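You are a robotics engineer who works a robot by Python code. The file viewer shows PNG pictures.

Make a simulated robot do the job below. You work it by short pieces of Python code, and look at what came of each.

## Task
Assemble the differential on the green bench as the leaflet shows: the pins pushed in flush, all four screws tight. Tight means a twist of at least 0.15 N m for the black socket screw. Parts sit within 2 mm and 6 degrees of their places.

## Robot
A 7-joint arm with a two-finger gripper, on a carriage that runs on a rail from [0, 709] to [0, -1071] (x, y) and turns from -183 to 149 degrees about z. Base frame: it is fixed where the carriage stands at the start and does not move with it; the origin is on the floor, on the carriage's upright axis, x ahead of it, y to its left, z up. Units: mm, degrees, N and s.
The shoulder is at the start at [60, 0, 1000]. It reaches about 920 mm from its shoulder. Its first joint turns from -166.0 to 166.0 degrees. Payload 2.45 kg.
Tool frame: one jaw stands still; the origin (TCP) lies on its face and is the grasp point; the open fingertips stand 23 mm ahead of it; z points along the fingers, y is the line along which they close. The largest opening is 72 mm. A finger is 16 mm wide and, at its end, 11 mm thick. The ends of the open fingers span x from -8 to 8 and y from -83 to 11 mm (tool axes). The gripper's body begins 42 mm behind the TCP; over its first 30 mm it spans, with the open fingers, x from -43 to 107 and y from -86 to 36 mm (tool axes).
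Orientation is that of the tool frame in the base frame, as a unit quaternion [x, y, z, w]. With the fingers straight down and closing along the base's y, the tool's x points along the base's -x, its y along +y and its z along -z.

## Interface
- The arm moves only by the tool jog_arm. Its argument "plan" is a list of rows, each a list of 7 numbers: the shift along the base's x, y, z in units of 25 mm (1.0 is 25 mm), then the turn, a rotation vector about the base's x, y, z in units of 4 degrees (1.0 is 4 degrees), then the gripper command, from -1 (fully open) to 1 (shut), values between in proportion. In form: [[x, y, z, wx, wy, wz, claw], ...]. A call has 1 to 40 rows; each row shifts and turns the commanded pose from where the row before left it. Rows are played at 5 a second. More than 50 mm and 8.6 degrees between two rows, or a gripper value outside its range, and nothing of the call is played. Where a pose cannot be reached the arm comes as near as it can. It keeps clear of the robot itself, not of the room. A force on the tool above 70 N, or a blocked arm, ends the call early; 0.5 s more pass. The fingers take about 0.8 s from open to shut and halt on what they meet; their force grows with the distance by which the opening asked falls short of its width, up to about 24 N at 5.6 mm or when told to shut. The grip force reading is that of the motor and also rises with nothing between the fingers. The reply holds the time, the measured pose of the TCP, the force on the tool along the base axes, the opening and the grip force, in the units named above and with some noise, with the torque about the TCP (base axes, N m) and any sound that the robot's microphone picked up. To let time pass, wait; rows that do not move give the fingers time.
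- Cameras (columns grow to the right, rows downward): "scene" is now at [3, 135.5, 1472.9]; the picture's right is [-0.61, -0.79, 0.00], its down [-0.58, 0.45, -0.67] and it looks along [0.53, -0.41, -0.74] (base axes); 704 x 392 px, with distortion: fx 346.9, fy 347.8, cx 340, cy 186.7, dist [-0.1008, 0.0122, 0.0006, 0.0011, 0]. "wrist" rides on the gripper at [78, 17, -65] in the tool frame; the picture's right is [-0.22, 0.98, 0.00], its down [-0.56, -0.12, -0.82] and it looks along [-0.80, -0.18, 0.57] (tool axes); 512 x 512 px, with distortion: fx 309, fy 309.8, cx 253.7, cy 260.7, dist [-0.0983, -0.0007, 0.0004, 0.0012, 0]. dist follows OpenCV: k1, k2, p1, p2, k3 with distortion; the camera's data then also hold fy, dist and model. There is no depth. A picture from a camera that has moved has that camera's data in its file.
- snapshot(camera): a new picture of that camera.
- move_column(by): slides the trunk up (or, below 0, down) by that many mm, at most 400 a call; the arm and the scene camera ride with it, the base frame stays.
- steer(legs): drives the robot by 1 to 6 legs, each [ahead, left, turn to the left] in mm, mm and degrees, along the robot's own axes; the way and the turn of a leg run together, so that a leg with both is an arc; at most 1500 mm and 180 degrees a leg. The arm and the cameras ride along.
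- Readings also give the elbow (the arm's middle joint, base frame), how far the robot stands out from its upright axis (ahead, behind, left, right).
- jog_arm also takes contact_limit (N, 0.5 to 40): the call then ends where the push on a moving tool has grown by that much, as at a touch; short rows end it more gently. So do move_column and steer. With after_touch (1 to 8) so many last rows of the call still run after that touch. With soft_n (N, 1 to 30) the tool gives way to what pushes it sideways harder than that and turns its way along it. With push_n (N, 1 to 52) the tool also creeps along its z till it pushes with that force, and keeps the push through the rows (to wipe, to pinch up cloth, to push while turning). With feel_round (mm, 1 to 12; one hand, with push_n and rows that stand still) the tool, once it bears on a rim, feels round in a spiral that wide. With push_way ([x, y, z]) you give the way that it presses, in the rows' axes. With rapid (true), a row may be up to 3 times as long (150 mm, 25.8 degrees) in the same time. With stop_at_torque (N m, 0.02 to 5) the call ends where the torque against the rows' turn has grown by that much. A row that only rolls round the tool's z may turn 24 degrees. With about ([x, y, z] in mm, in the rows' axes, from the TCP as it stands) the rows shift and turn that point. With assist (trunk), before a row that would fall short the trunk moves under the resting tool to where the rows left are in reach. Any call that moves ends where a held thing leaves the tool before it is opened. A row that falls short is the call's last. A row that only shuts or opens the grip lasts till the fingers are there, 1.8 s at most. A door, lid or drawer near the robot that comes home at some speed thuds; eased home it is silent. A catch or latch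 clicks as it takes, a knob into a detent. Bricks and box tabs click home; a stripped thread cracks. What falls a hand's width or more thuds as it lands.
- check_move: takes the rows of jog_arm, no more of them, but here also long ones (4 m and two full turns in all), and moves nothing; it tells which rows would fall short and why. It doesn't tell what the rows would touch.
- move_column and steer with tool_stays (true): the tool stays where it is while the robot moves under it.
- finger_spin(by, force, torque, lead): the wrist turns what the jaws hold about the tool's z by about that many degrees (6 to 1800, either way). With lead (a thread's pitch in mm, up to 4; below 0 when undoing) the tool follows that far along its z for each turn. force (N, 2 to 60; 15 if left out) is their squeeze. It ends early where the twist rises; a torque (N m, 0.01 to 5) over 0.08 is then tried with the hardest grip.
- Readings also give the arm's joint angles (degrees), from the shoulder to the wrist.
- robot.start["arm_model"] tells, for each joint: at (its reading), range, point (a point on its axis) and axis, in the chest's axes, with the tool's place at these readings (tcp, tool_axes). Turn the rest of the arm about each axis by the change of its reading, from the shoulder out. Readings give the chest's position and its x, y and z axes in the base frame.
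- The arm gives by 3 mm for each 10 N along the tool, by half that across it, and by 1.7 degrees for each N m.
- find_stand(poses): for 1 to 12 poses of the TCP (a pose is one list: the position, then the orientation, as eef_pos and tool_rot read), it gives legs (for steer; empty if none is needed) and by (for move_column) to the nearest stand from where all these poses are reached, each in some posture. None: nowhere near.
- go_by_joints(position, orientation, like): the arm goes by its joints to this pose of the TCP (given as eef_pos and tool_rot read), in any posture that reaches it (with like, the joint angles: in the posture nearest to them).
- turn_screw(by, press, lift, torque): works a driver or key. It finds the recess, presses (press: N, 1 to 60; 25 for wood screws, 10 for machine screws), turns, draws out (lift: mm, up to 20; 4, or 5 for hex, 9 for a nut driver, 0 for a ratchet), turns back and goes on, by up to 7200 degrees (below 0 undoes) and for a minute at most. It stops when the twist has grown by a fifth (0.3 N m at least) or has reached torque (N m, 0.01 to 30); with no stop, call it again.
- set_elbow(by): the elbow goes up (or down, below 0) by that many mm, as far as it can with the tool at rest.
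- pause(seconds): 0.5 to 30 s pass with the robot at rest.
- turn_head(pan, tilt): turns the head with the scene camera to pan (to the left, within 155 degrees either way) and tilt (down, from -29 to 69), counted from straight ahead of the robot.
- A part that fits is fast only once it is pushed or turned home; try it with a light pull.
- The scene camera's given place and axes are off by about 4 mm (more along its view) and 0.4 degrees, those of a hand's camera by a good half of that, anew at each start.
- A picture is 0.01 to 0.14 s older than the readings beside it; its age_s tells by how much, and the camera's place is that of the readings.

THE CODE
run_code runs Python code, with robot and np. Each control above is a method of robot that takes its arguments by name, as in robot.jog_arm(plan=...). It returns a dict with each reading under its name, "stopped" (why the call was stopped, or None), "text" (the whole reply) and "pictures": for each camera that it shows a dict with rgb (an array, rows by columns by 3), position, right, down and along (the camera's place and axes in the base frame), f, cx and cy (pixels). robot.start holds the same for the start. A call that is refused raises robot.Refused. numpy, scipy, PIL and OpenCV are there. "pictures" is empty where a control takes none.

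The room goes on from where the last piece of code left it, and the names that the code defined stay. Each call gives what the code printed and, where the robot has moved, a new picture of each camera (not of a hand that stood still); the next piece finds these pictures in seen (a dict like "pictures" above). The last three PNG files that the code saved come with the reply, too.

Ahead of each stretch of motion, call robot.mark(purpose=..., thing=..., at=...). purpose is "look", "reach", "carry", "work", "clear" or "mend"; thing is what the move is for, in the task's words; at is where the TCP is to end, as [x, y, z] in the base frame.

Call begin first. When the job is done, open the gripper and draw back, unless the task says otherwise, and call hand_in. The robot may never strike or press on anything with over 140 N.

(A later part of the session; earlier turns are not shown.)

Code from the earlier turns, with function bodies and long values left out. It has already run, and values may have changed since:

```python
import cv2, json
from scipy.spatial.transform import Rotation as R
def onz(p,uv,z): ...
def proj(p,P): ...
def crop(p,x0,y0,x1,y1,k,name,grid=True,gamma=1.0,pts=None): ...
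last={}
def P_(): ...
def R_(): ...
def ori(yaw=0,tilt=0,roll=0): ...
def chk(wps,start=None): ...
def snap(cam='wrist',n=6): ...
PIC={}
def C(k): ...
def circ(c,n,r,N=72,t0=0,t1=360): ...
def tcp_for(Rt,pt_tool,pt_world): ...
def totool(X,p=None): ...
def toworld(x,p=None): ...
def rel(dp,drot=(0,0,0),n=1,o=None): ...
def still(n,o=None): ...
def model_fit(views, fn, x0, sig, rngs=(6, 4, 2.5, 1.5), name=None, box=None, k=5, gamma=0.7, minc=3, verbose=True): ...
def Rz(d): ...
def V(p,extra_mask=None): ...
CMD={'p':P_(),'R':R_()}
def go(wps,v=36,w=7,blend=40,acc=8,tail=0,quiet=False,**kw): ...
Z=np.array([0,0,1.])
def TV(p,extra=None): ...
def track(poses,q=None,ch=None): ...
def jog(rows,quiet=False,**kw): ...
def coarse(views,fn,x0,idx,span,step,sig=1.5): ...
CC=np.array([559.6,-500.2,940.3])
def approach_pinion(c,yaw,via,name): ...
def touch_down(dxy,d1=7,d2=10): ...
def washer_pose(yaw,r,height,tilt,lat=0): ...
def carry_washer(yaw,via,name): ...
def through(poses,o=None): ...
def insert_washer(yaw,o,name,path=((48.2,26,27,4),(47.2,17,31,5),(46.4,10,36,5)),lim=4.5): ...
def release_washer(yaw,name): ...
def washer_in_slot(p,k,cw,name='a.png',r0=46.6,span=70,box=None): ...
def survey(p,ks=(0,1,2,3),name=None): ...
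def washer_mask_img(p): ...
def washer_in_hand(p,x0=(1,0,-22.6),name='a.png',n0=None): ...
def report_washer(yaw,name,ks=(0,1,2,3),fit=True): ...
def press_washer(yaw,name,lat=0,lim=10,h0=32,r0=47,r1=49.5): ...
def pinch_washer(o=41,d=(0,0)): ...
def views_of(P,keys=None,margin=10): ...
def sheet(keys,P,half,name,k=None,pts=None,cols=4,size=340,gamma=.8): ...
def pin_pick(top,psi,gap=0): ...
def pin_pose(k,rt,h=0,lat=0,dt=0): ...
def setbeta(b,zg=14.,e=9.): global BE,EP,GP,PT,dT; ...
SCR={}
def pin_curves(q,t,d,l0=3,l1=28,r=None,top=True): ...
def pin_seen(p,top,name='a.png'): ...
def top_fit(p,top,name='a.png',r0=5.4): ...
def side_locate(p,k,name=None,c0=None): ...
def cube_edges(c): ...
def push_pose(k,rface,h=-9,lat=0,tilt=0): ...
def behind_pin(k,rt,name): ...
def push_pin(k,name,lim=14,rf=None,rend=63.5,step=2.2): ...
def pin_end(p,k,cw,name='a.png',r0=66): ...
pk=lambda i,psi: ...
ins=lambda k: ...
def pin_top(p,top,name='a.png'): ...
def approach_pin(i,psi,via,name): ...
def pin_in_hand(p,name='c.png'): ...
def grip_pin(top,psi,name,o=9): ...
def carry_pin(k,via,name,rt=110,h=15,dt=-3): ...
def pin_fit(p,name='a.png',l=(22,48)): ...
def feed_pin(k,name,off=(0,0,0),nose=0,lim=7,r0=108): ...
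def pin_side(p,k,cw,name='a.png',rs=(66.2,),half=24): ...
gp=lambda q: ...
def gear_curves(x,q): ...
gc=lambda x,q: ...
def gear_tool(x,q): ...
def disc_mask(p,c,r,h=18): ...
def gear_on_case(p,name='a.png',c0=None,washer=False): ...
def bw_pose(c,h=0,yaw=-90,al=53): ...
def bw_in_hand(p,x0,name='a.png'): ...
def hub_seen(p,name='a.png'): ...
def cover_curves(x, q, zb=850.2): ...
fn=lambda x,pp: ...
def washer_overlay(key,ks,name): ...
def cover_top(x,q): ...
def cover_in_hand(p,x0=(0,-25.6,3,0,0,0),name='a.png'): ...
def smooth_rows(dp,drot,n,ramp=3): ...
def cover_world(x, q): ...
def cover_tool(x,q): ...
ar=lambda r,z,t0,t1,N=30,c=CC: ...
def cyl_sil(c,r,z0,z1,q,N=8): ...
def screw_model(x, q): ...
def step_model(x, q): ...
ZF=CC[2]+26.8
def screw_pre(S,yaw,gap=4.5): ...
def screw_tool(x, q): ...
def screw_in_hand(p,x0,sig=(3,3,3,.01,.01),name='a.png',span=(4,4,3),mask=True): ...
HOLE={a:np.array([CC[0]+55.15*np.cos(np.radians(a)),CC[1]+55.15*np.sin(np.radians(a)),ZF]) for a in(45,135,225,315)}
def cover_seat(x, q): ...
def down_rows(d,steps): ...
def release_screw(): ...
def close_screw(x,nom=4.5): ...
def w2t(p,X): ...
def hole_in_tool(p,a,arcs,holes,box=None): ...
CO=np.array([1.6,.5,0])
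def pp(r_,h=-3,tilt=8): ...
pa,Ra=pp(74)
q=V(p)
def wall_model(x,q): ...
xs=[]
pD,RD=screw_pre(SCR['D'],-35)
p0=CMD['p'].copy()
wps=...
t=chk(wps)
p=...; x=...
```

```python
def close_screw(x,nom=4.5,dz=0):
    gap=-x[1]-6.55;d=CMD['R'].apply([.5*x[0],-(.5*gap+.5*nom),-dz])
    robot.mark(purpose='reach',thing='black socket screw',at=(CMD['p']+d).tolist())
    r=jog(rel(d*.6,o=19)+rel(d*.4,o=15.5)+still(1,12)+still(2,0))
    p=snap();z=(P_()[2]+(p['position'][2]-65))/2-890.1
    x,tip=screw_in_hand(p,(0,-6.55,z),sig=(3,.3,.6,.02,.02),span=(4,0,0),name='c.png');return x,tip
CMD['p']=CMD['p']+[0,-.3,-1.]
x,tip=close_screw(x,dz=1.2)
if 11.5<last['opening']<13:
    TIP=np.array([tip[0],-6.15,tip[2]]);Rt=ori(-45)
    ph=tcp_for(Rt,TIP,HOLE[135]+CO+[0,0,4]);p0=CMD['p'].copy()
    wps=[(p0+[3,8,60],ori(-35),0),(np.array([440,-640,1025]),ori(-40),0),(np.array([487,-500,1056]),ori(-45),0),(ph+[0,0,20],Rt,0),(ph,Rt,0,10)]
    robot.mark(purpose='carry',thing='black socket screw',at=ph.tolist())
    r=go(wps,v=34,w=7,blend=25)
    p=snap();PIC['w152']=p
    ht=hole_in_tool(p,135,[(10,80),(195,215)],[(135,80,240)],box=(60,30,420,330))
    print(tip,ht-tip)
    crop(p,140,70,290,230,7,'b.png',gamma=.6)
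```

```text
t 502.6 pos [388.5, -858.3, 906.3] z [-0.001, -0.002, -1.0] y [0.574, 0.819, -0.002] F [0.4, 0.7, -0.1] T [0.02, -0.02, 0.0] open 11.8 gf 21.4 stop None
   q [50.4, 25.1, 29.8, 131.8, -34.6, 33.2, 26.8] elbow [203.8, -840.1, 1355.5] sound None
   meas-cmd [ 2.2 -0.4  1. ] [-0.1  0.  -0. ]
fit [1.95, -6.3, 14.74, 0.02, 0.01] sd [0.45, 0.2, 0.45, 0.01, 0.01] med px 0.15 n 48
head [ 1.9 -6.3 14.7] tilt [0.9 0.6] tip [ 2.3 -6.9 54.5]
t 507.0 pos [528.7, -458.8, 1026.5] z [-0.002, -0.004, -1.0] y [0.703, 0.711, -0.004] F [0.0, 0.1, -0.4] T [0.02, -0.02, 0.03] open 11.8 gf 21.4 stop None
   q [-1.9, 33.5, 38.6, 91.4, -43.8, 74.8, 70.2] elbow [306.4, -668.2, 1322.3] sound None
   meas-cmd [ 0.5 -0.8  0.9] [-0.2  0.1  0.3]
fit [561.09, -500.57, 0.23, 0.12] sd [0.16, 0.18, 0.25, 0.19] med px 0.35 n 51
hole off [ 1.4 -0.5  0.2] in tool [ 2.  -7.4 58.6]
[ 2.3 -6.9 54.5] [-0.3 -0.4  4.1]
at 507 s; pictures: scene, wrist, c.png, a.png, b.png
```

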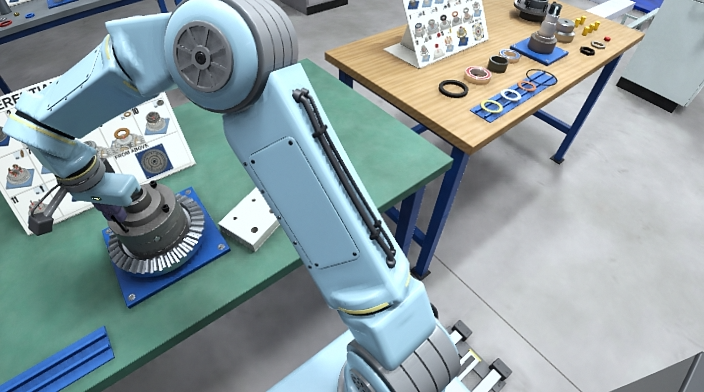

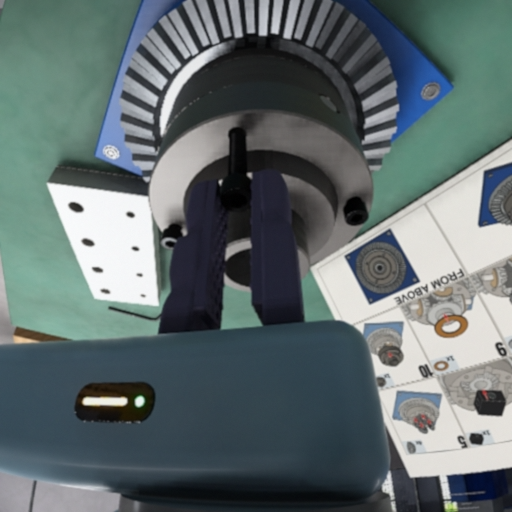

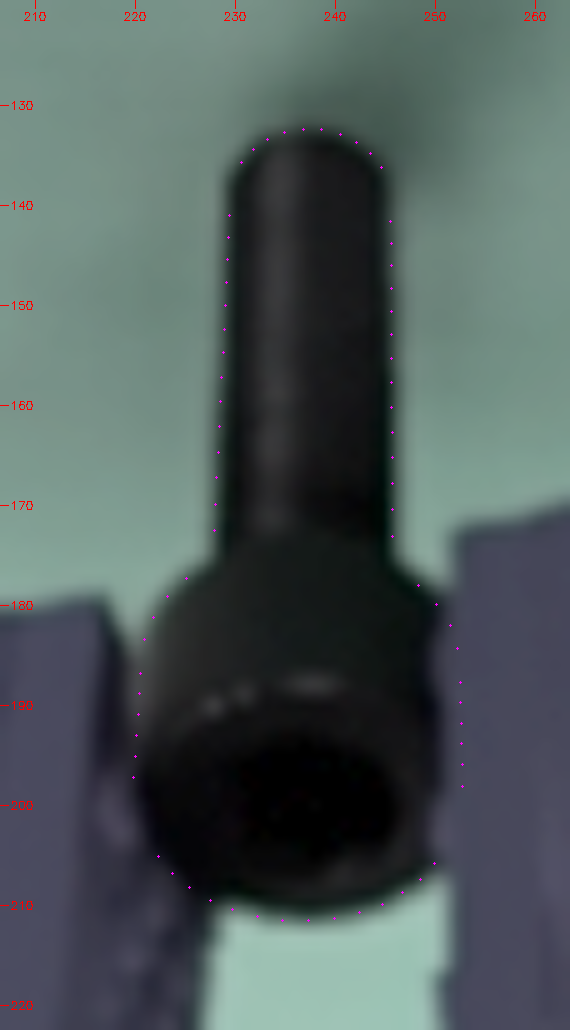

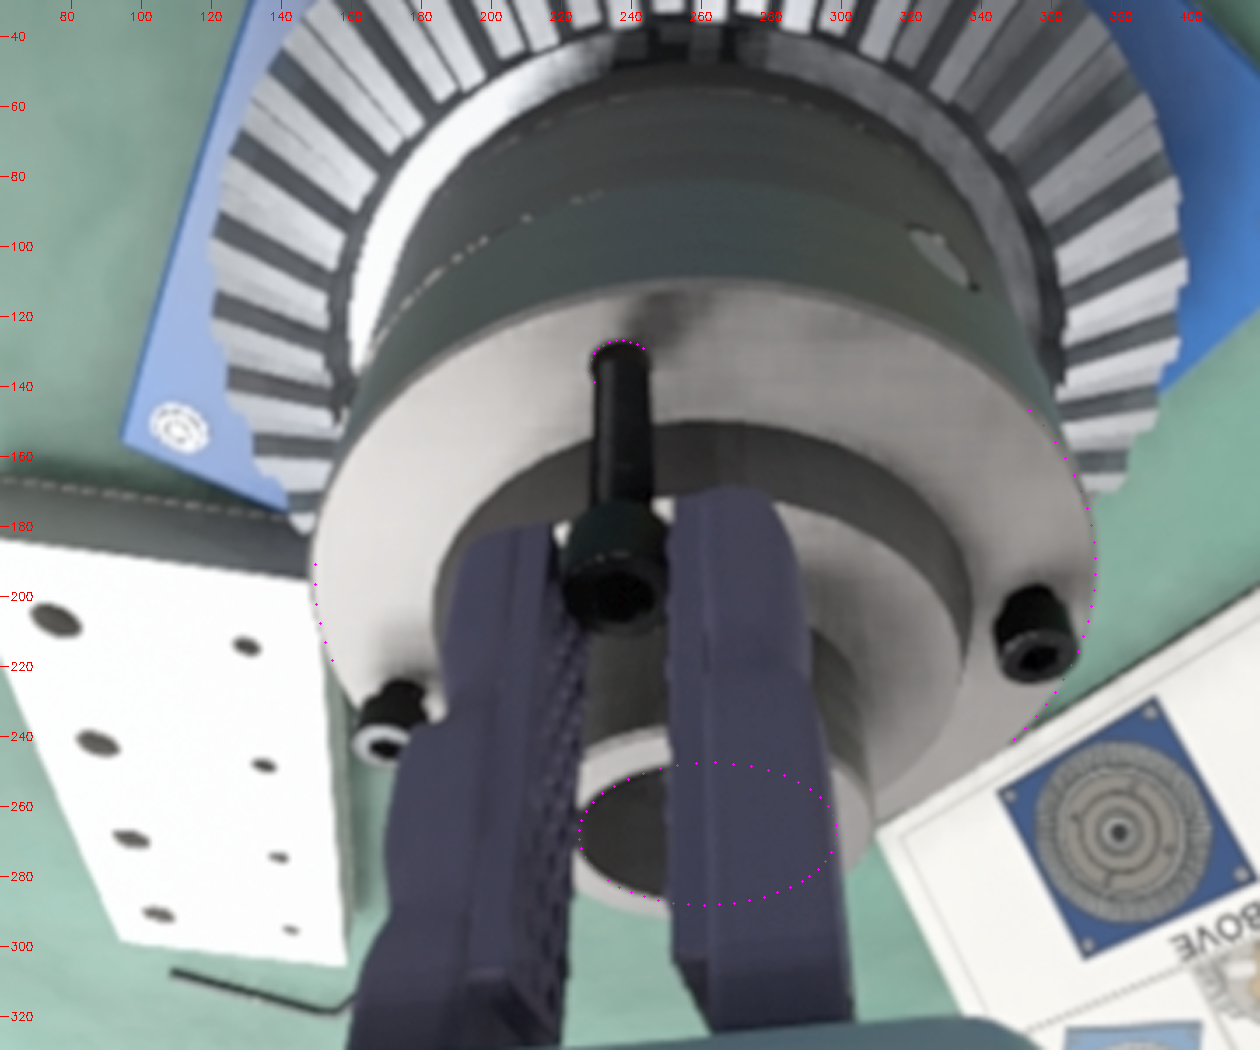

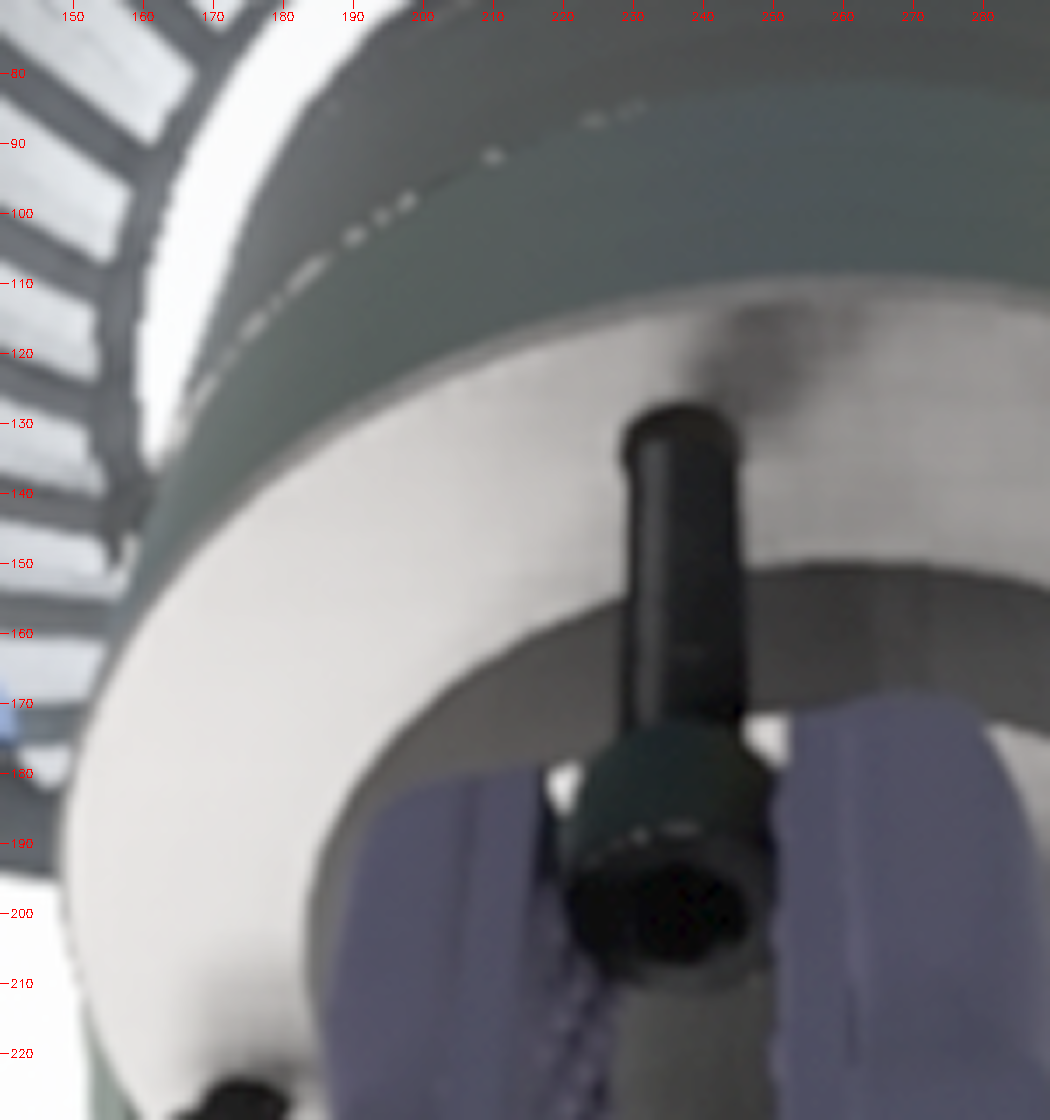

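```python
d=CMD['R'].apply([-.1,-.4,0])
robot.mark(purpose='carry',thing='black socket screw',at=(CMD['p']+d+[0,0,-31]).tolist())
r=jog(down_rows(d,[1.5,1.5,1.5,1.5,2,3,4,4,4,3,2.5,2,2,2]),contact_limit=3)
p=snap();PIC['w153']=p
print('tip h',toworld(TIP)-HOLE[135])
crop(p,190,120,290,230,8,'a.png',gamma=.6)
```

```text
t 510.2 pos [528.4, -457.7, 997.4] z [0.0, -0.004, -1.0] y [0.703, 0.711, -0.003] F [0.4, -0.6, 1.7] T [-0.02, -0.02, 0.0] open 11.8 gf 21.2 stop stopped in row 14: the force on the tool changed by as much as was asked; the commanded pose now lies on the row's line, as far along as the tool got
   q [-1.6, 35.6, 38.9, 94.0, -44.6, 70.1, 73.7] elbow [317.3, -669.9, 1314.4] sound None
   meas-cmd [0.4 0.7 0. ] [-0.3 -0.   0.3]
tip h [  1.8   0.5 -24.2]
at 510 s; pictures: scene, wrist, a.png
```

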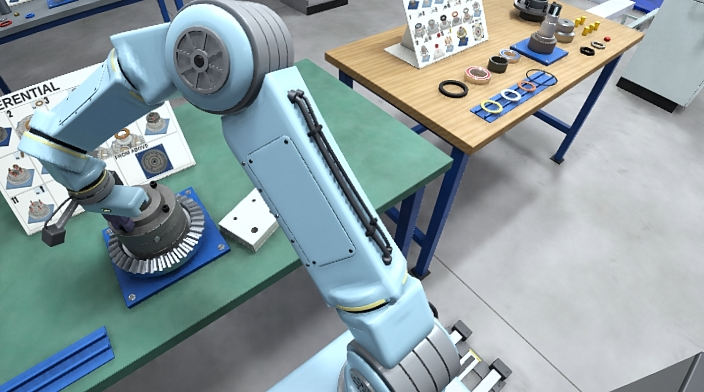

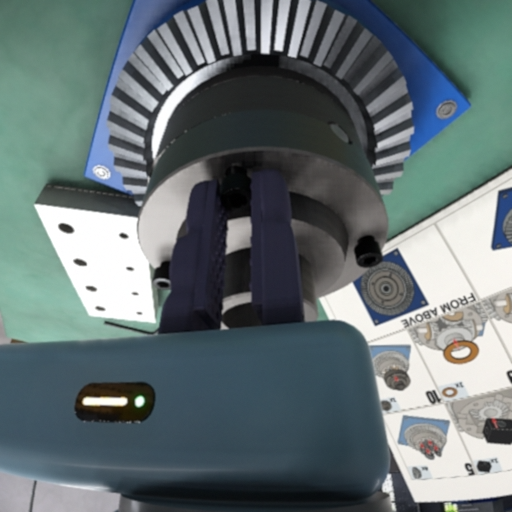

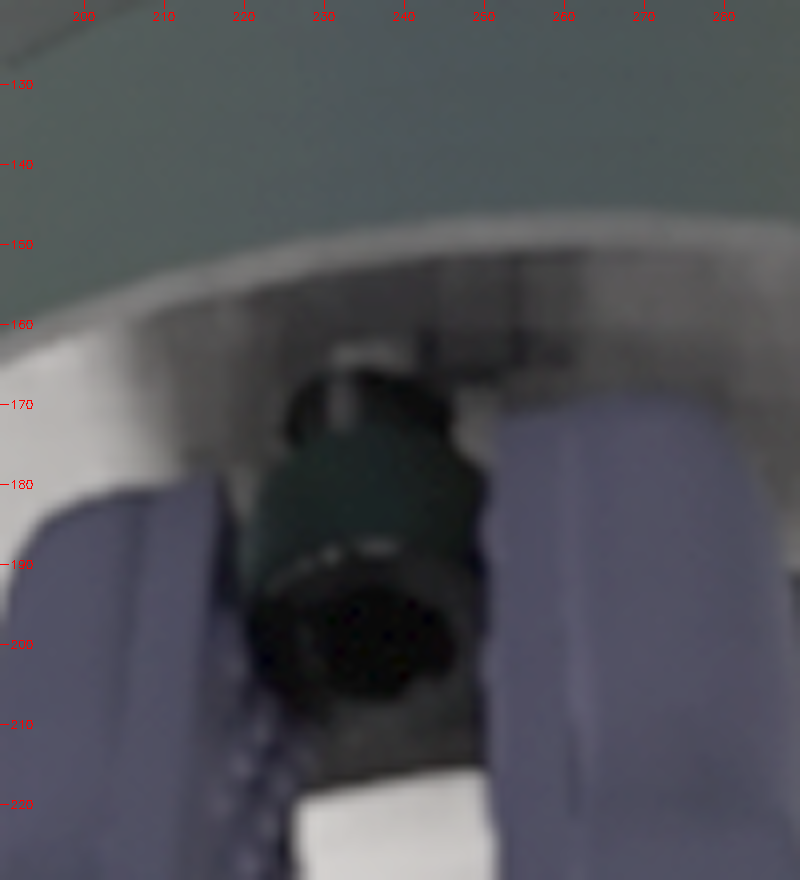

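```python
def dark_blobs(p,z,box,thr=None):
    q=C(p);g=cv2.cvtColor(q['rgb'],cv2.COLOR_RGB2GRAY).astype(float);x0,y0,x1,y1=box
    bg=cv2.morphologyEx(g,cv2.MORPH_CLOSE,np.ones((25,25)));m=((g<.62*bg)&(bg>200)).astype(np.uint8);m[:y0]=0;m[y1:]=0;m[:,:x0]=0;m[:,x1:]=0
    n,lab,st,ce=cv2.connectedComponentsWithStats(m);out=[]
    for i in range(1,n):
        if not 6<st[i,4]<600: continue
        yy,xx=np.nonzero(lab==i);c=onz(q,ce[i],z);J=np.array([onz(q,ce[i]+[1,0],z)-c,onz(q,ce[i]+[0,1],z)-c])[:,:2]
        out.append(np.r_[c[:2],2*np.sqrt(st[i,4]*abs(np.linalg.det(J))/np.pi)])
    return np.array(out)
for k,b in(('w144',(0,90,130,270)),('w145',(0,100,125,290)),('w152',(50,185,155,305)),('w153',(40,200,155,320)),('w151',(370,180,512,320))):
    print(k,np.round(dark_blobs(PIC[k],877,b),1).tolist())
print([v for v in views_of(np.array([560,-800,877.])) if v[1]<260])
```

```text
w144 [[525.7, -638.8, 17.3], [450.9, -671.0, 9.7], [499.8, -651.8, 8.8], [468.0, -727.6, 14.9], [450.3, -758.2, 16.2], [520.8, -708.5, 8.5], [488.7, -784.0, 14.2], [541.5, -764.9, 7.7], [509.7, -839.9, 13.6], [562.2, -820.9, 7.0]]
w145 [[499.4, -650.4, 8.8], [467.6, -725.7, 14.8], [520.3, -706.7, 8.5], [460.9, -787.0, 15.2], [488.4, -781.9, 13.9], [541.3, -763.0, 8.0], [509.2, -837.9, 13.7], [561.5, -819.2, 7.3]]
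w152 [[504.1, -616.0, 5.3], [447.5, -669.9, 14.5], [500.1, -651.1, 7.8], [526.2, -653.3, 6.5], [468.1, -725.9, 13.7], [520.8, -707.5, 7.9], [488.6, -781.3, 12.9], [541.2, -763.3, 6.3], [509.3, -837.9, 11.6]]
w153 [[502.8, -617.7, 5.5], [448.5, -671.3, 14.6], [501.3, -652.1, 7.8], [469.6, -727.6, 14.0], [521.8, -708.4, 6.8], [542.9, -695.3, 4.6], [490.2, -783.7, 12.8], [543.4, -765.6, 6.1], [510.8, -839.2, 11.6]]
w151 [[492.0, -786.4, 9.3], [513.3, -840.5, 14.1], [568.1, -820.7, 6.3]]
[]
at 510 s; pictures: none, as the robot has not moved
```

```python
def key_axis(Ll=92,Ls=32,rb=7,N=20):
    # key frame: corner of centre lines at origin, long arm along +x, short arm along +y
    a=np.radians(np.linspace(180,270,6))
    return np.vstack([np.c_[np.zeros(6),np.linspace(Ls,rb+2,6),np.zeros(6)],np.c_[rb+rb*np.cos(a),rb+rb*np.sin(a),0*a],np.c_[np.linspace(rb+2,Ll,N),np.zeros(N),np.zeros(N)]])
def tube(P,q,r=3.2):
    T=np.gradient(P,axis=0);T/=np.linalg.norm(T,axis=1)[:,None];n=np.cross(T,P-q['position']);n/=np.linalg.norm(n,axis=1)[:,None]
    return [(P+r*n,0),(P-r*n,0)]
def endcap(e,t,q,r=2.2):
    n=np.cross(t,e-q['position']);n/=np.linalg.norm(n);m=np.cross(n,t)
    v=e-q['position'];s=np.sign(m@v)*np.sign(t@v)
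    # outline point of the end face farthest along t in the picture
    w=t-v*(t@v)/(v@v);s=np.sign(m@w)
    return (np.array([e+n*a+s*m*np.sqrt(max(3.1**2-a*a,0)) for a in np.linspace(-1.6,1.6,4)]),0)
def key_bench(x,q):
    # corner x,y, angle of long arm, Ll, Ls, r
    Rk=Rz(x[2]);A=key_axis(x[3],x[4])*[1,-1,1];P=Rk.apply(A)+[x[0],x[1],853.4]
    return tube(P,q,x[5])+[endcap(P[-1],Rk.apply([1,0,0]),q),endcap(P[0],Rk.apply([0,-1,0]),q)]
for k in['w106','w107','w144','w145']:
    vs=[V(PIC[k])];x=coarse(vs,key_bench,[620,-957,178.5,92,32,3.2],[0,1,2],(8,8,5),1.,sig=1.)
    x=model_fit(vs,key_bench,x,[5,5,4,3,3,.3],rngs=(3,2,1.5),name={'w106':'a.png','w107':'b.png'}.get(k,'c.png'),k=8)
```

```text
fit [620.86, -953.53, 177.61, 90.59, 32.0, 2.88] sd [0.32, 0.22, 0.23, 0.41, 3.0, 0.08] med px 0.1 n 55
fit [620.69, -951.86, 177.81, 90.02, 32.0, 2.94] sd [0.45, 0.25, 0.25, 0.5, 3.0, 0.08] med px 0.12 n 54
fit [619.36, -953.29, 177.65, 89.13, 30.24, 2.34] sd [0.49, 0.71, 0.81, 0.67, 1.44, 0.14] med px 0.17 n 72
fit [618.45, -950.21, 178.03, 88.52, 29.91, 2.32] sd [0.5, 0.79, 0.87, 0.66, 1.58, 0.14] med px 0.19 n 72
at 510 s; pictures: a.png, b.png, c.png
```

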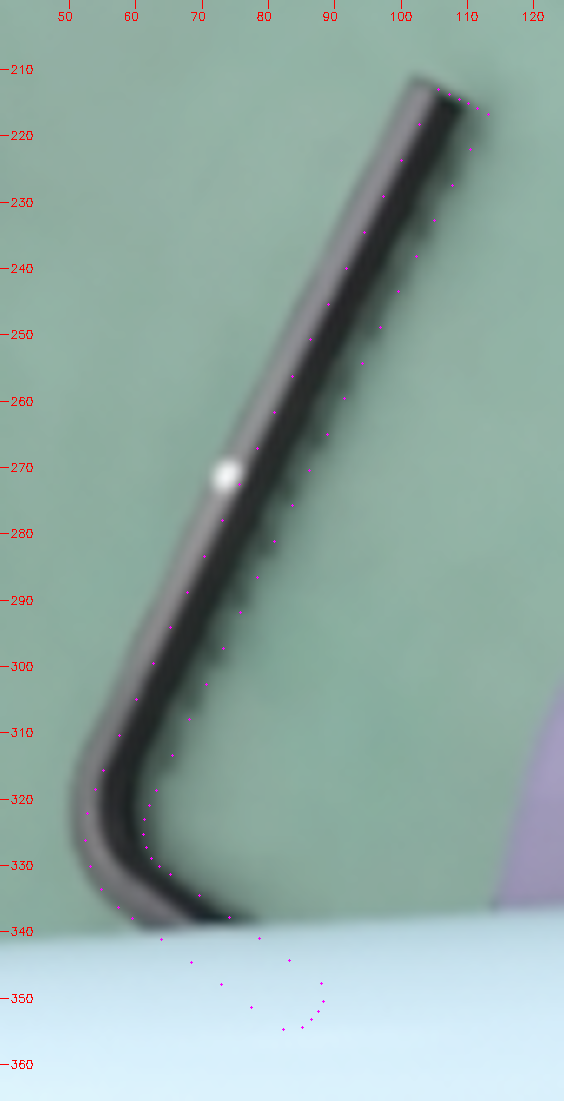

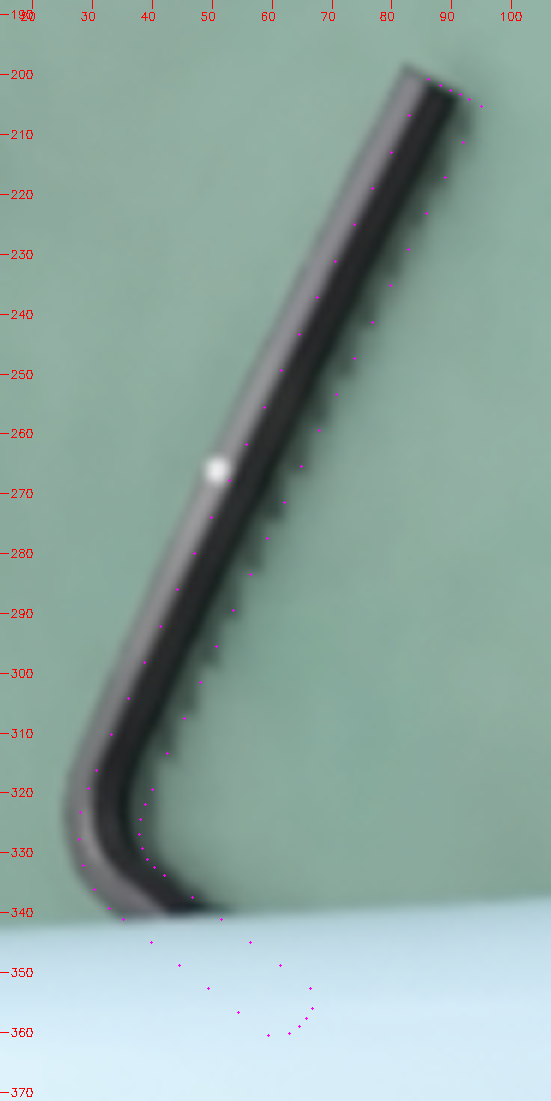

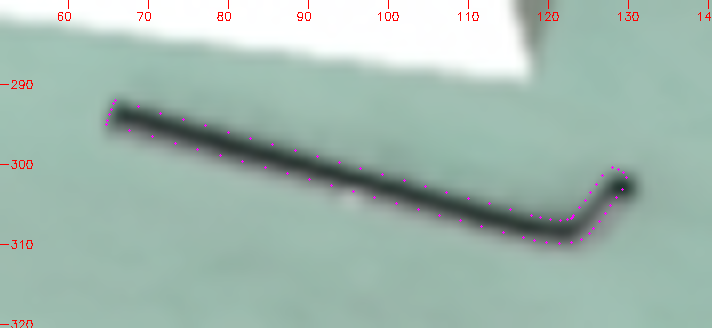

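```python
KEY0=np.array([621,-955.,853.3]);KA=177.7;kd=Rz(KA).apply([1,0,0])
BH=np.array([561.8,-820.,877.]);BH2=np.array([541.4,-763.8,877.])
print([ (j.get('range')) for j in robot.start['arm_model']['joints']] if 'joints' in robot.start['arm_model'] else robot.start['arm_model'])
def plan_key(tp,yaw2,hole,s=25):
    R1=ori(KA-180,-tp);g=KEY0+kd*s
    p1=tcp_for(R1,(-8,-3-4.5,23),[g[0],g[1],850.8])
    p1c=tcp_for(R1,(-8,-3,23),[g[0],g[1],850.8]);tipT=R1.inv().apply(KEY0+kd*90.5-p1c)
    R2=ori(yaw2,90-tp);p2=tcp_for(R2,tipT,hole+[0,0,-18])
    R3=ori(yaw2+90);p3=tcp_for(R3,(0,-3,80),hole+[0,0,-20])
    return [(p1+[0,0,90],R1),(p1,R1),(p1+[0,0,60],R1),(p2+[0,0,25],R2),(p2,R2),(p3+[0,0,60],R3),(p3,R3)]
for tp,yaw2,hole,cy in((45,0,BH,-699),(40,0,BH,-699),(35,0,BH,-699),(45,0,BH,-830)):
    print('--',tp,yaw2,cy);track([(CMD['p']+[0,0,60],CMD['R'])]+plan_key(tp,yaw2,hole),ch=np.array([0,cy,1000.]))
```

```text
{'at': [89.19, 7.35, 11.81, 99.24, -27.14, 87.48, -102.59], 'range': [[-164.0, 164.0], [-84.0, 118.0], [-147.0, 147.0], [2.0, 147.0], [-164.0, 164.0], [-164.0, 164.0], [-172.0, 172.0]], 'point': [[60.0, 0.0, -168.4], [60.0, 0.0, 0.0], [60.2, -15.6, 120.8], [69.1, -89.0, 397.7], [92.8, -196.7, 405.1], [140.2, -402.7, 342.7], [140.3, -402.7, 272.7]], 'axis': [[0.0, 0.0, -1.0], [0.9999, 0.0141, 0.0], [0.0018, -0.1279, 0.9918], [0.9759, 0.2167, 0.0262], [0.2152, -0.9347, -0.2829], [0.8451, -0.1892, -0.5], [0.0001, -0.0002, -1.0]], 'slides': [False, False, False, False, False, False, False], 'tcp': [140.3, -402.7, 161.1], 'tool_axes': [[-1.0, 0.0004, -0.0001], [0.0004, 1.0, -0.0002], [0.0001, -0.0002, -1.0]]}
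-- 45 0 -699
[ 528. -458. 1057.] [ -3.  31.  37.  89. -42.  79.  66.] err 0.0 elbow [ 293. -665. 1333.] wrist [ 528. -458. 1239.]
[ 607. -947.  963.] [  15.   68.  -21.   35.  -75.  164. -102.] err 6.4 elbow [ 433. -813. 1120.] wrist [ 728. -948. 1093.]
[ 607. -947.  873.] [ 17.  75. -14.  34. -65. 150. -86.] err 1.5 elbow [ 442. -825. 1067.] wrist [ 735. -952. 1001.]
[ 607. -947.  933.] [  16.   71.  -20.   33.  -75.  164. -101.] err 1.5 elbow [ 438. -818. 1097.] wrist [ 734. -951. 1062.]
[ 542. -817.  960.] [ 49.  27.  38. 130.  11. -18. -23.] err 0.0 elbow [ 217. -845. 1347.] wrist [ 414. -817. 1089.]
[ 542. -817.  935.] [ 47.  31.  36. 131.  11. -23. -22.] err 0.0 elbow [ 235. -856. 1333.] wrist [ 414. -817. 1064.]
[ 559. -820.  997.] [  38.   33.   36.   97.  -40.   67. -103.] err 0.0 elbow [ 267. -833. 1324.] wrist [ 559. -820. 1179.]
[ 559. -820.  937.] [ 35.  37.  31. 101. -40.  57. -98.] err 0.0 elbow [ 292. -838. 1305.] wrist [ 559. -820. 1119.]
-- 40 0 -699
[ 528. -458. 1057.] [ -3.  31.  37.  89. -42.  79.  66.] err 0.0 elbow [ 293. -665. 1333.] wrist [ 528. -458. 1239.]
[ 605. -947.  964.] [ 21.  65.   2.  38. -80. 154. -85.] err 0.0 elbow [ 418. -838. 1138.] wrist [ 722. -952. 1103.]
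[ 605. -947.  874.] [ 24.  70.   9.  43. -69. 135. -65.] err 0.0 elbow [ 424. -852. 1102.] wrist [ 722. -952. 1013.]
[ 605. -947.  934.] [ 22.  66.   4.  41. -74. 146. -76.] err 0.0 elbow [ 419. -842. 1129.] wrist [ 722. -952. 1073.]
[ 542. -817.  958.] [ 40.  26.  26. 133.  -6. -28.   0.] err 0.0 elbow [ 228. -820. 1351.] wrist [ 402. -817. 1075.]
[ 542. -817.  933.] [ 38.  29.  23. 134.  -4. -33.  -0.] err 0.0 elbow [ 249. -827. 1338.] wrist [ 402. -817. 1050.]
[ 559. -820.  997.] [ 46.  37.  49.  97. -51.  71. -96.] err 0.0 elbow [ 264. -869. 1309.] wrist [ 559. -820. 1179.]
[ 559. -820.  937.] [ 43.  40.  43. 101. -51.  61. -91.] err 0.0 elbow [ 287. -873. 1291.] wrist [ 559. -820. 1119.]
-- 35 0 -699
[ 528. -458. 1057.] [ -3.  31.  37.  89. -42.  79.  66.] err 0.0 elbow [ 293. -665. 1333.] wrist [ 528. -458. 1239.]
[ 603. -947.  964.] [ 24.  61.   8.  45. -70. 138. -68.] err 0.0 elbow [ 402. -847. 1165.] wrist [ 707. -951. 1113.]
[ 603. -947.  874.] [ 26.  66.  11.  50. -62. 122. -55.] err 0.0 elbow [ 412. -859. 1128.] wrist [ 707. -951. 1023.]
[ 603. -947.  934.] [ 24.  62.   8.  48. -65. 132. -63.] err 0.0 elbow [ 406. -849. 1156.] wrist [ 707. -951. 1083.]
[ 541. -817.  956.] [ 42.  27.  27. 135.  -4. -38.   1.] err 0.0 elbow [ 233. -830. 1345.] wrist [ 392. -817. 1060.]
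[ 541. -817.  931.] [ 40.  31.  24. 136.  -1. -43.   0.] err 0.0 elbow [ 254. -839. 1330.] wrist [ 392. -817. 1035.]
[ 559. -820.  997.] [ 48.  38.  52.  97. -54.  72. -95.] err 0.0 elbow [ 263. -877. 1305.] wrist [ 559. -820. 1179.]
[ 559. -820.  937.] [ 44.  41.  46. 101. -53.  63. -90.] err 0.0 elbow [ 286. -881. 1287.] wrist [ 559. -820. 1119.]
-- 45 0 -830
[ 528. -458. 1057.] [-21.  41.  34.  70. -48.  90.  72.] err 0.0 elbow [ 323. -708. 1286.] wrist [ 528. -458. 1239.]
[ 607. -947.  963.] [ 14.  60.  10.  51. -75. 152. -67.] err 0.0 elbow [ 421. -914. 1170.] wrist [ 735. -952. 1091.]
[ 607. -947.  873.] [ 16.  67.  13.  54. -64. 134. -51.] err 0.0 elbow [ 435. -925. 1127.] wrist [ 735. -952. 1001.]
[ 607. -947.  933.] [ 14.  62.  10.  53. -69. 144. -60.] err 0.0 elbow [ 426. -915. 1158.] wrist [ 735. -952. 1061.]
[ 542. -817.  960.] [-11.  21. -11. 134.  -0. -23.  15.] err 0.0 elbow [ 240. -802. 1364.] wrist [ 414. -817. 1089.]
[ 542. -817.  935.] [-11.  25. -10. 135.   2. -28.  16.] err 0.0 elbow [ 263. -799. 1352.] wrist [ 414. -817. 1064.]
[ 559. -820.  997.] [ 29.  33.  44. 100. -45.  67. -84.] err 0.0 elbow [ 287. -927. 1324.] wrist [ 559. -820. 1179.]
[ 559. -820.  937.] [ 26.  37.  39. 104. -45.  57. -78.] err 0.0 elbow [ 313. -925. 1305.] wrist [ 559. -820. 1119.]
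at 510 s; pictures: none, as the robot has not moved
```

```python
def chain(poses,maxd=120,maxa=25):
    rows=[];p0,r0=CMD['p'],CMD['R']
    for p,Rt in poses:
        dr=np.degrees((Rt*r0.inv()).as_rotvec());n=int(max(np.linalg.norm(p-p0)/maxd,np.linalg.norm(dr)/maxa))+1
        rows+=rel(p-p0,dr,n);p0,r0=p,Rt
    return rows
for tp in(45,40,36):
    ps=[(CMD['p']+[0,0,60],CMD['R'])]+plan_key(tp,0,BH)
    rows=chain(ps[:6]);print(tp,len(rows),robot.check_move(plan=rows)['text'])
```

```text
45 13 would fall short: row 6 (row 6: joint 6 at its end (1 is at the shoulder); short by 22.0 mm and 3.0 degrees; another posture of the arm reaches the last pose; with assist the robot looks for a place from which the rows are in reach)
40 13 every row is in reach
36 13 every row is in reach
at 510 s; pictures: scene, wrist
```

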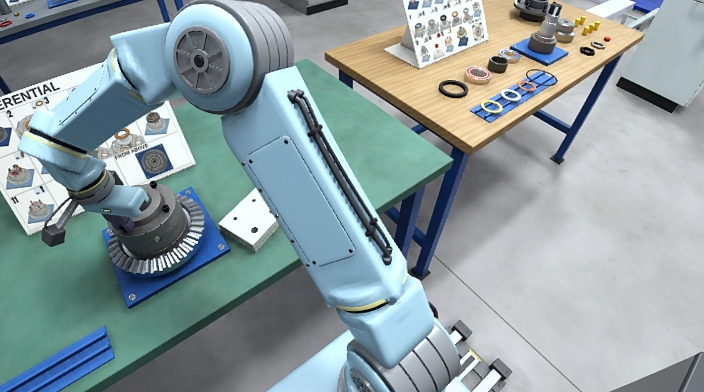

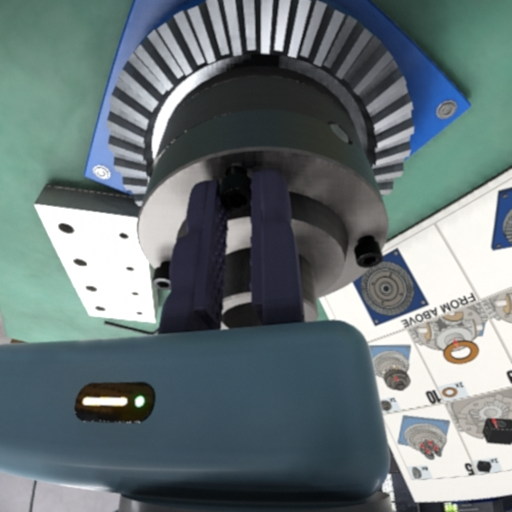

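```python
TP=38;R1=ori(KA-180,-TP);g=KEY0+kd*25
p1=tcp_for(R1,(-8,-3-7,23),[g[0],g[1],850.2+9])
p0=CMD['p'].copy()
wps=[(p0+[2,2,50],ori(-45),20),(np.array([545,-600,1050]),ori(-30,-5),20),(np.array([592,-900,960]),ori(-5,-31),20),(p1+[0,0,22],R1,20),(p1,R1,20,14)]
t=chk(wps);print(t)
if 'every row' in t:
    release_screw()
    robot.mark(purpose='reach',thing='hex key',at=p1.tolist())
    r=go(wps,v=36,w=7,blend=28)
    p=snap();PIC['w154']=p
    vs=[V(p)];x=coarse(vs,key_bench,[621,-955,177.7,90.5,31,3.2],[0,1,2],(5,5,3),.5,sig=1.)
    x=model_fit(vs,key_bench,x,[5,5,4,3,3,.3],rngs=(3,2,1.5),name='a.png',k=5)
```

```text
every row is in reach
t 516.5 pos [604.7, -943.9, 882.1] z [-0.613, 0.021, -0.79] y [0.04, 0.999, -0.005] F [-0.3, 0.4, -0.1] T [0.02, 0.01, -0.02] open 19.8 gf 0.1 stop None
   q [27.5, 68.9, 19.9, 45.6, -75.9, 133.5, -58.8] elbow [413.1, -869.3, 1114.4] sound None
   meas-cmd [ 0.4  0.4 -0.1] [-0.3 -0.2 -0. ]
fit [620.41, -957.21, 177.86, 90.51, 31.9, 2.72] sd [0.21, 0.11, 0.12, 0.28, 0.2, 0.05] med px 0.11 n 55
at 516 s; pictures: scene, wrist, a.png
```

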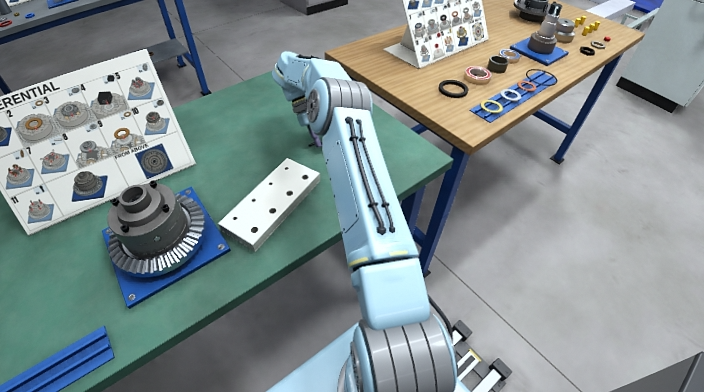

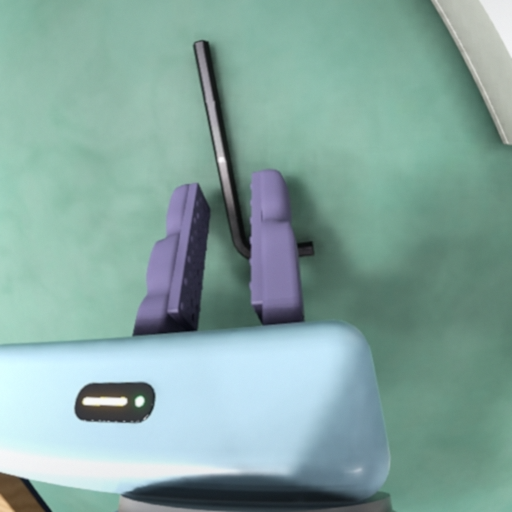

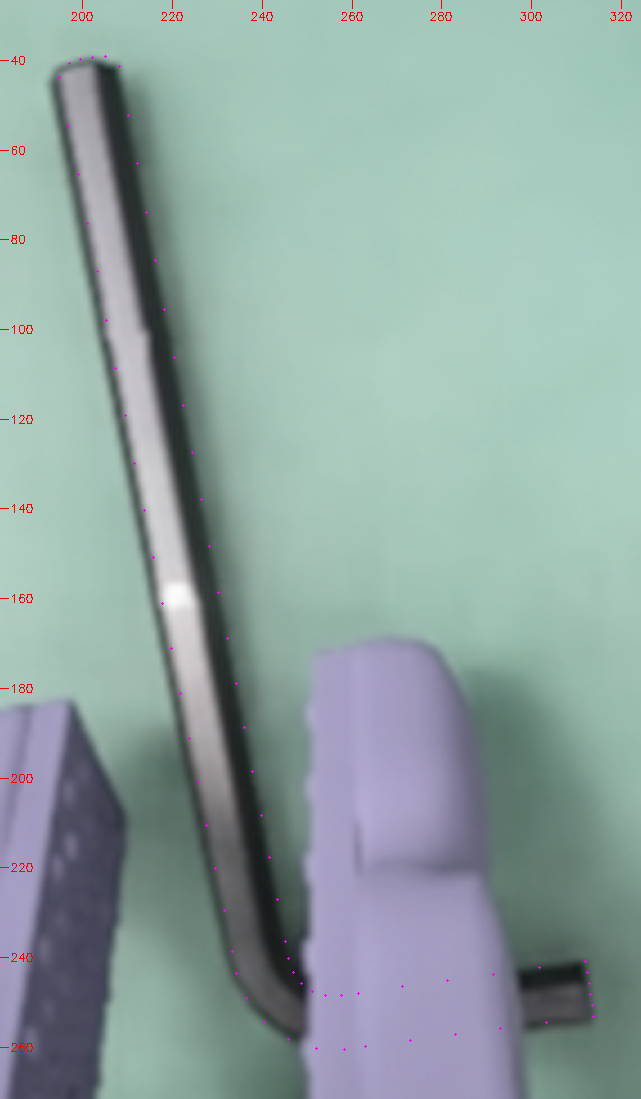

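```python
KEY1=np.array([620.4,-957.6,853.2]);kd=Rz(177.85).apply([1,0,0])
gt=w2t(p,KEY1+kd*25);print(gt, 'corner height', -(R1.apply(gt-np.array([-8,0,23])))[2]+3)
dy=gt[1]+3.4+3.6   # leave 3.6 mm at the fixed finger
d=CMD['R'].apply([0,dy*.8,0]);print(dy)
robot.mark(purpose='reach',thing='hex key',at=(CMD['p']+d+[0,0,-9]).tolist())
r=jog(rel(d+[0,0,-3],o=17)+rel((0,0,-9),n=6,o=17),contact_limit=2.5)
print('corner',toworld((-8,0,23)))
p=snap();PIC['w155']=p
vs=[V(p)];x=coarse(vs,key_bench,[620.4,-957.3,177.85,90.5,31.9,3.],[0,1],(3,3),.5,sig=1.)
x=model_fit(vs,key_bench,x,[5,5,1,.3,.3,.3],rngs=(3,2,1.5),name='a.png',k=5)
gt=w2t(p,np.r_[x[:2],853.4]+kd*25);print(gt)
```

```text
[-10.8 -12.3  27.9] corner height 8.589723145279988
-5.33811176046806
t 518.5 pos [604.9, -947.9, 874.3] z [-0.613, 0.021, -0.79] y [0.04, 0.999, -0.005] F [-0.5, 0.1, -0.7] T [-0.02, 0.0, 0.01] open 16.9 gf 0.1 stop stopped in row 7: the force on the tool changed by as much as was asked; the commanded pose now lies on the row's line, as far along as the tool got
   q [27.7, 69.8, 19.7, 45.0, -75.6, 132.6, -58.5] elbow [414.0, -868.9, 1107.9] sound None
   meas-cmd [0.8 0.7 0. ] [-0.3 -0.2 -0. ]
corner [ 597.1 -947.7  851.2]
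fit [621.29, -957.21, 177.87, 90.62, 31.93, 2.72] sd [0.17, 0.11, 0.12, 0.2, 0.17, 0.05] med px 0.17 n 53
[-5.  -8.  20.7]
at 519 s; pictures: scene, wrist, a.png
```

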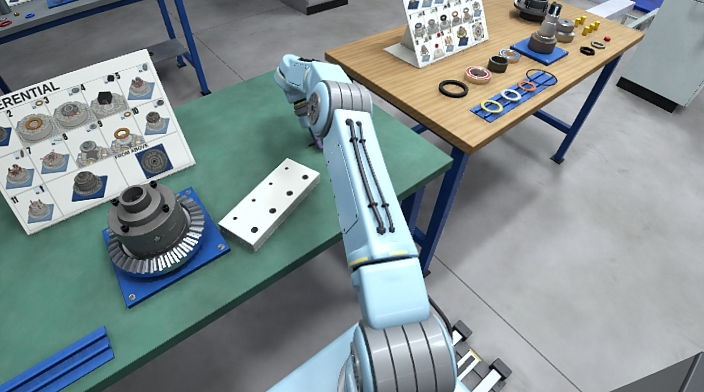

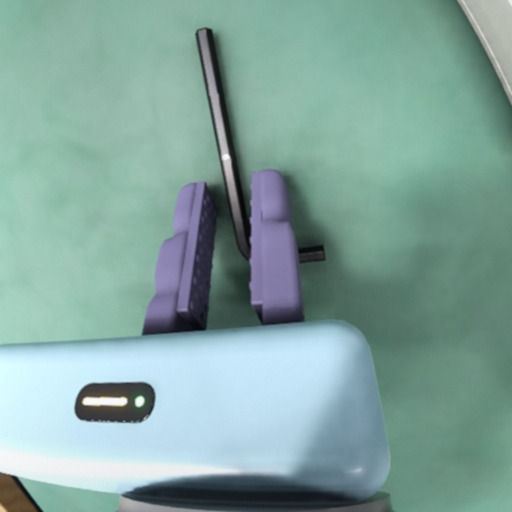

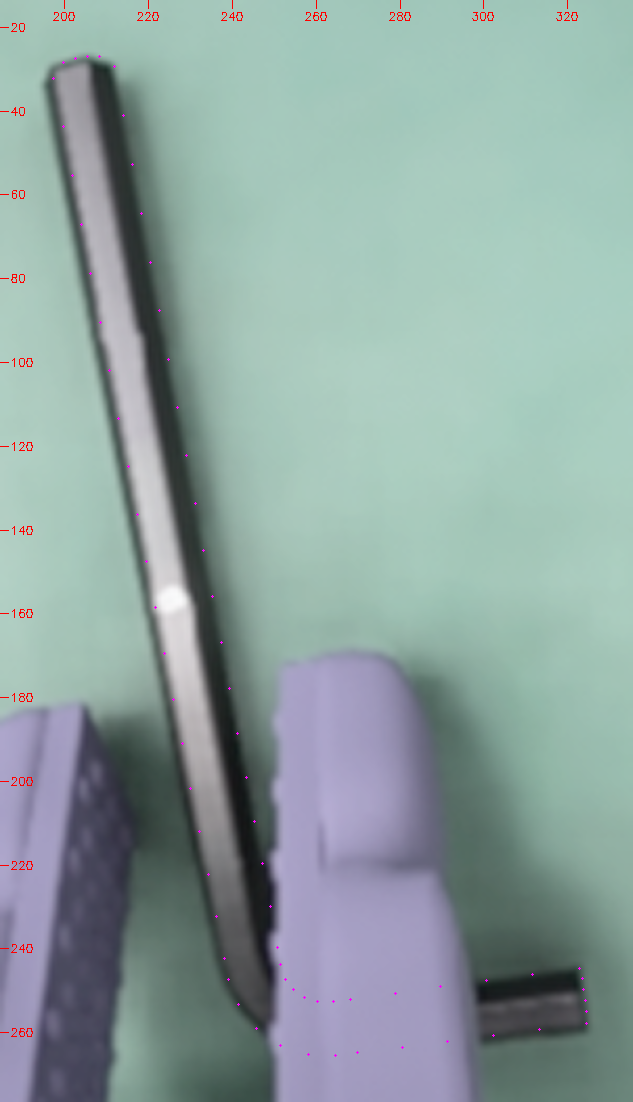

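```python
d=CMD['R'].apply([0,-4.2,0])+[0,0,-.7]
robot.mark(purpose='reach',thing='hex key',at=(CMD['p']+d).tolist())
r=jog(rel(d*.6,o=13.5)+rel(d*.4,o=10)+still(1,6)+still(2,0))
p=snap();PIC['w156']=p;GRIP1=(P_(),R_())
def key_tool(x,q):
    # corner xyz in the tool frame, rotvec (deg) from the nominal q['Rk']
    Rk=R.from_rotvec(np.radians(x[3:6]))*q['Rk'];P=Rk.apply(key_axis(90.5,31.9,7,30))+np.array(x[:3])
    return tube(P,q,3.2)+[endcap(P[-1],Rk.apply([1,0,0]),q),endcap(P[0],Rk.apply([0,1,0]),q)]
def key_in_hand(p,Rk,x0,sig,name='a.png',span=None,idx=(0,1,2),rngs=(3,2,1.5)):
    q=TV(p);q['Rk']=Rk;x=np.array(list(x0)+[0]*(6-len(x0)),float)
    if span: x=coarse([q],key_tool,x,list(idx),span,.5,sig=1.)
    x=model_fit([q],key_tool,x,sig,rngs=rngs,name=name,k=5)
    Rf=R.from_rotvec(np.radians(x[3:6]))*Rk;print('corner',np.round(x[:3],1),'dir',np.round(Rf.apply([1,0,0]),3),'tip',np.round(x[:3]+Rf.apply([90.5,0,0]),1));return x,Rf
kx=R1.inv().apply(kd);Rk1=R.from_matrix(np.c_[kx,[0,1,0],np.cross(kx,[0,1,0])])
c0=w2t(p,KEY1);print(c0)
x,Rf=key_in_hand(p,Rk1,[c0[0],-3.7,c0[2]],[2,.7,2,1.5,1.5,1.5])
```

```text
t 520.0 pos [604.9, -952.8, 872.5] z [-0.613, 0.022, -0.79] y [0.041, 0.999, -0.003] F [-0.3, 1.5, 3.4] T [0.04, 0.0, -0.01] open 7.4 gf 24.0 stop None
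   q [27.8, 70.1, 19.4, 44.4, -75.7, 133.1, -59.4] elbow [412.9, -874.5, 1105.7] sound None
   meas-cmd [ 1.  -0.  -1.1] [-0.2 -0.2 -0.1]
[-23.6  -6.4   6.5]
fit [-22.76, -3.25, 6.47, -0.07, -0.0, 0.22] sd [0.62, 0.13, 0.49, 1.18, 1.1, 0.93] med px 0.05 n 53
corner [-22.8  -3.3   6.5] dir [0.8 0.  0.6] tip [48.6 -3.  62.2]
at 520 s; pictures: scene, wrist, a.png
```

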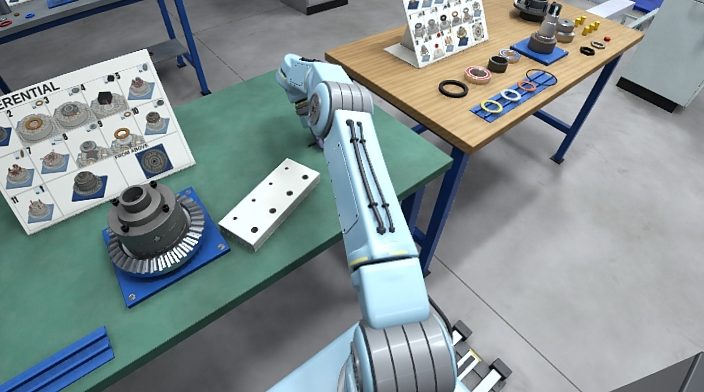

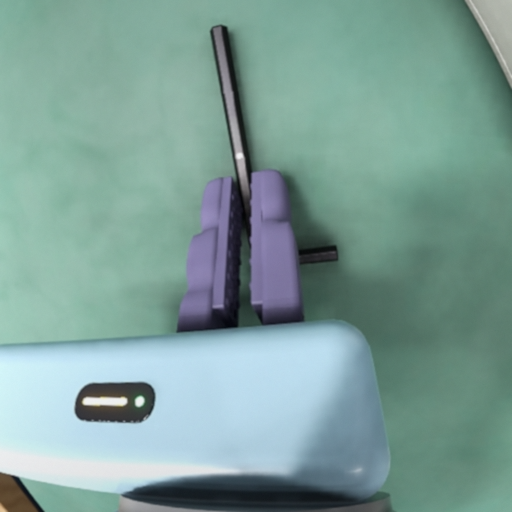

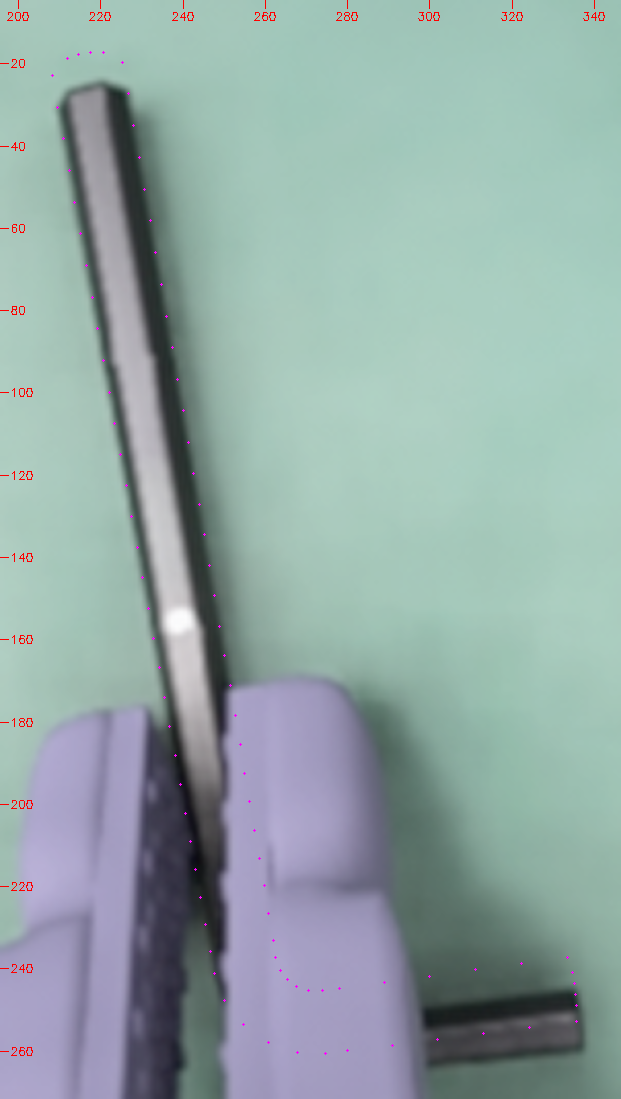

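```python
x,Rf=key_in_hand(p,Rk1,[-25,-3.6,4.8],[2,.7,2,1.,1.,1.],span=(3,3),idx=(0,2))
KC=x[:3].copy();KT=KC+Rf.apply([90.5,0,0]);print('axis height above finger corner',R1.apply(KC-np.array([-8,0,23]))[2],R1.apply(KT-np.array([-8,0,23]))[2])
```

```text
fit [-24.34, -3.0, 3.75, -0.02, -0.29, 0.12] sd [0.49, 0.13, 0.42, 0.75, 0.65, 0.61] med px 0.1 n 62
corner [-24.3  -3.    3.8] dir [0.8 0.  0.6] tip [46.7 -2.9 59.8]
axis height above finger corner 5.110089715097404 4.6532047484489505
at 520 s; pictures: a.png
```

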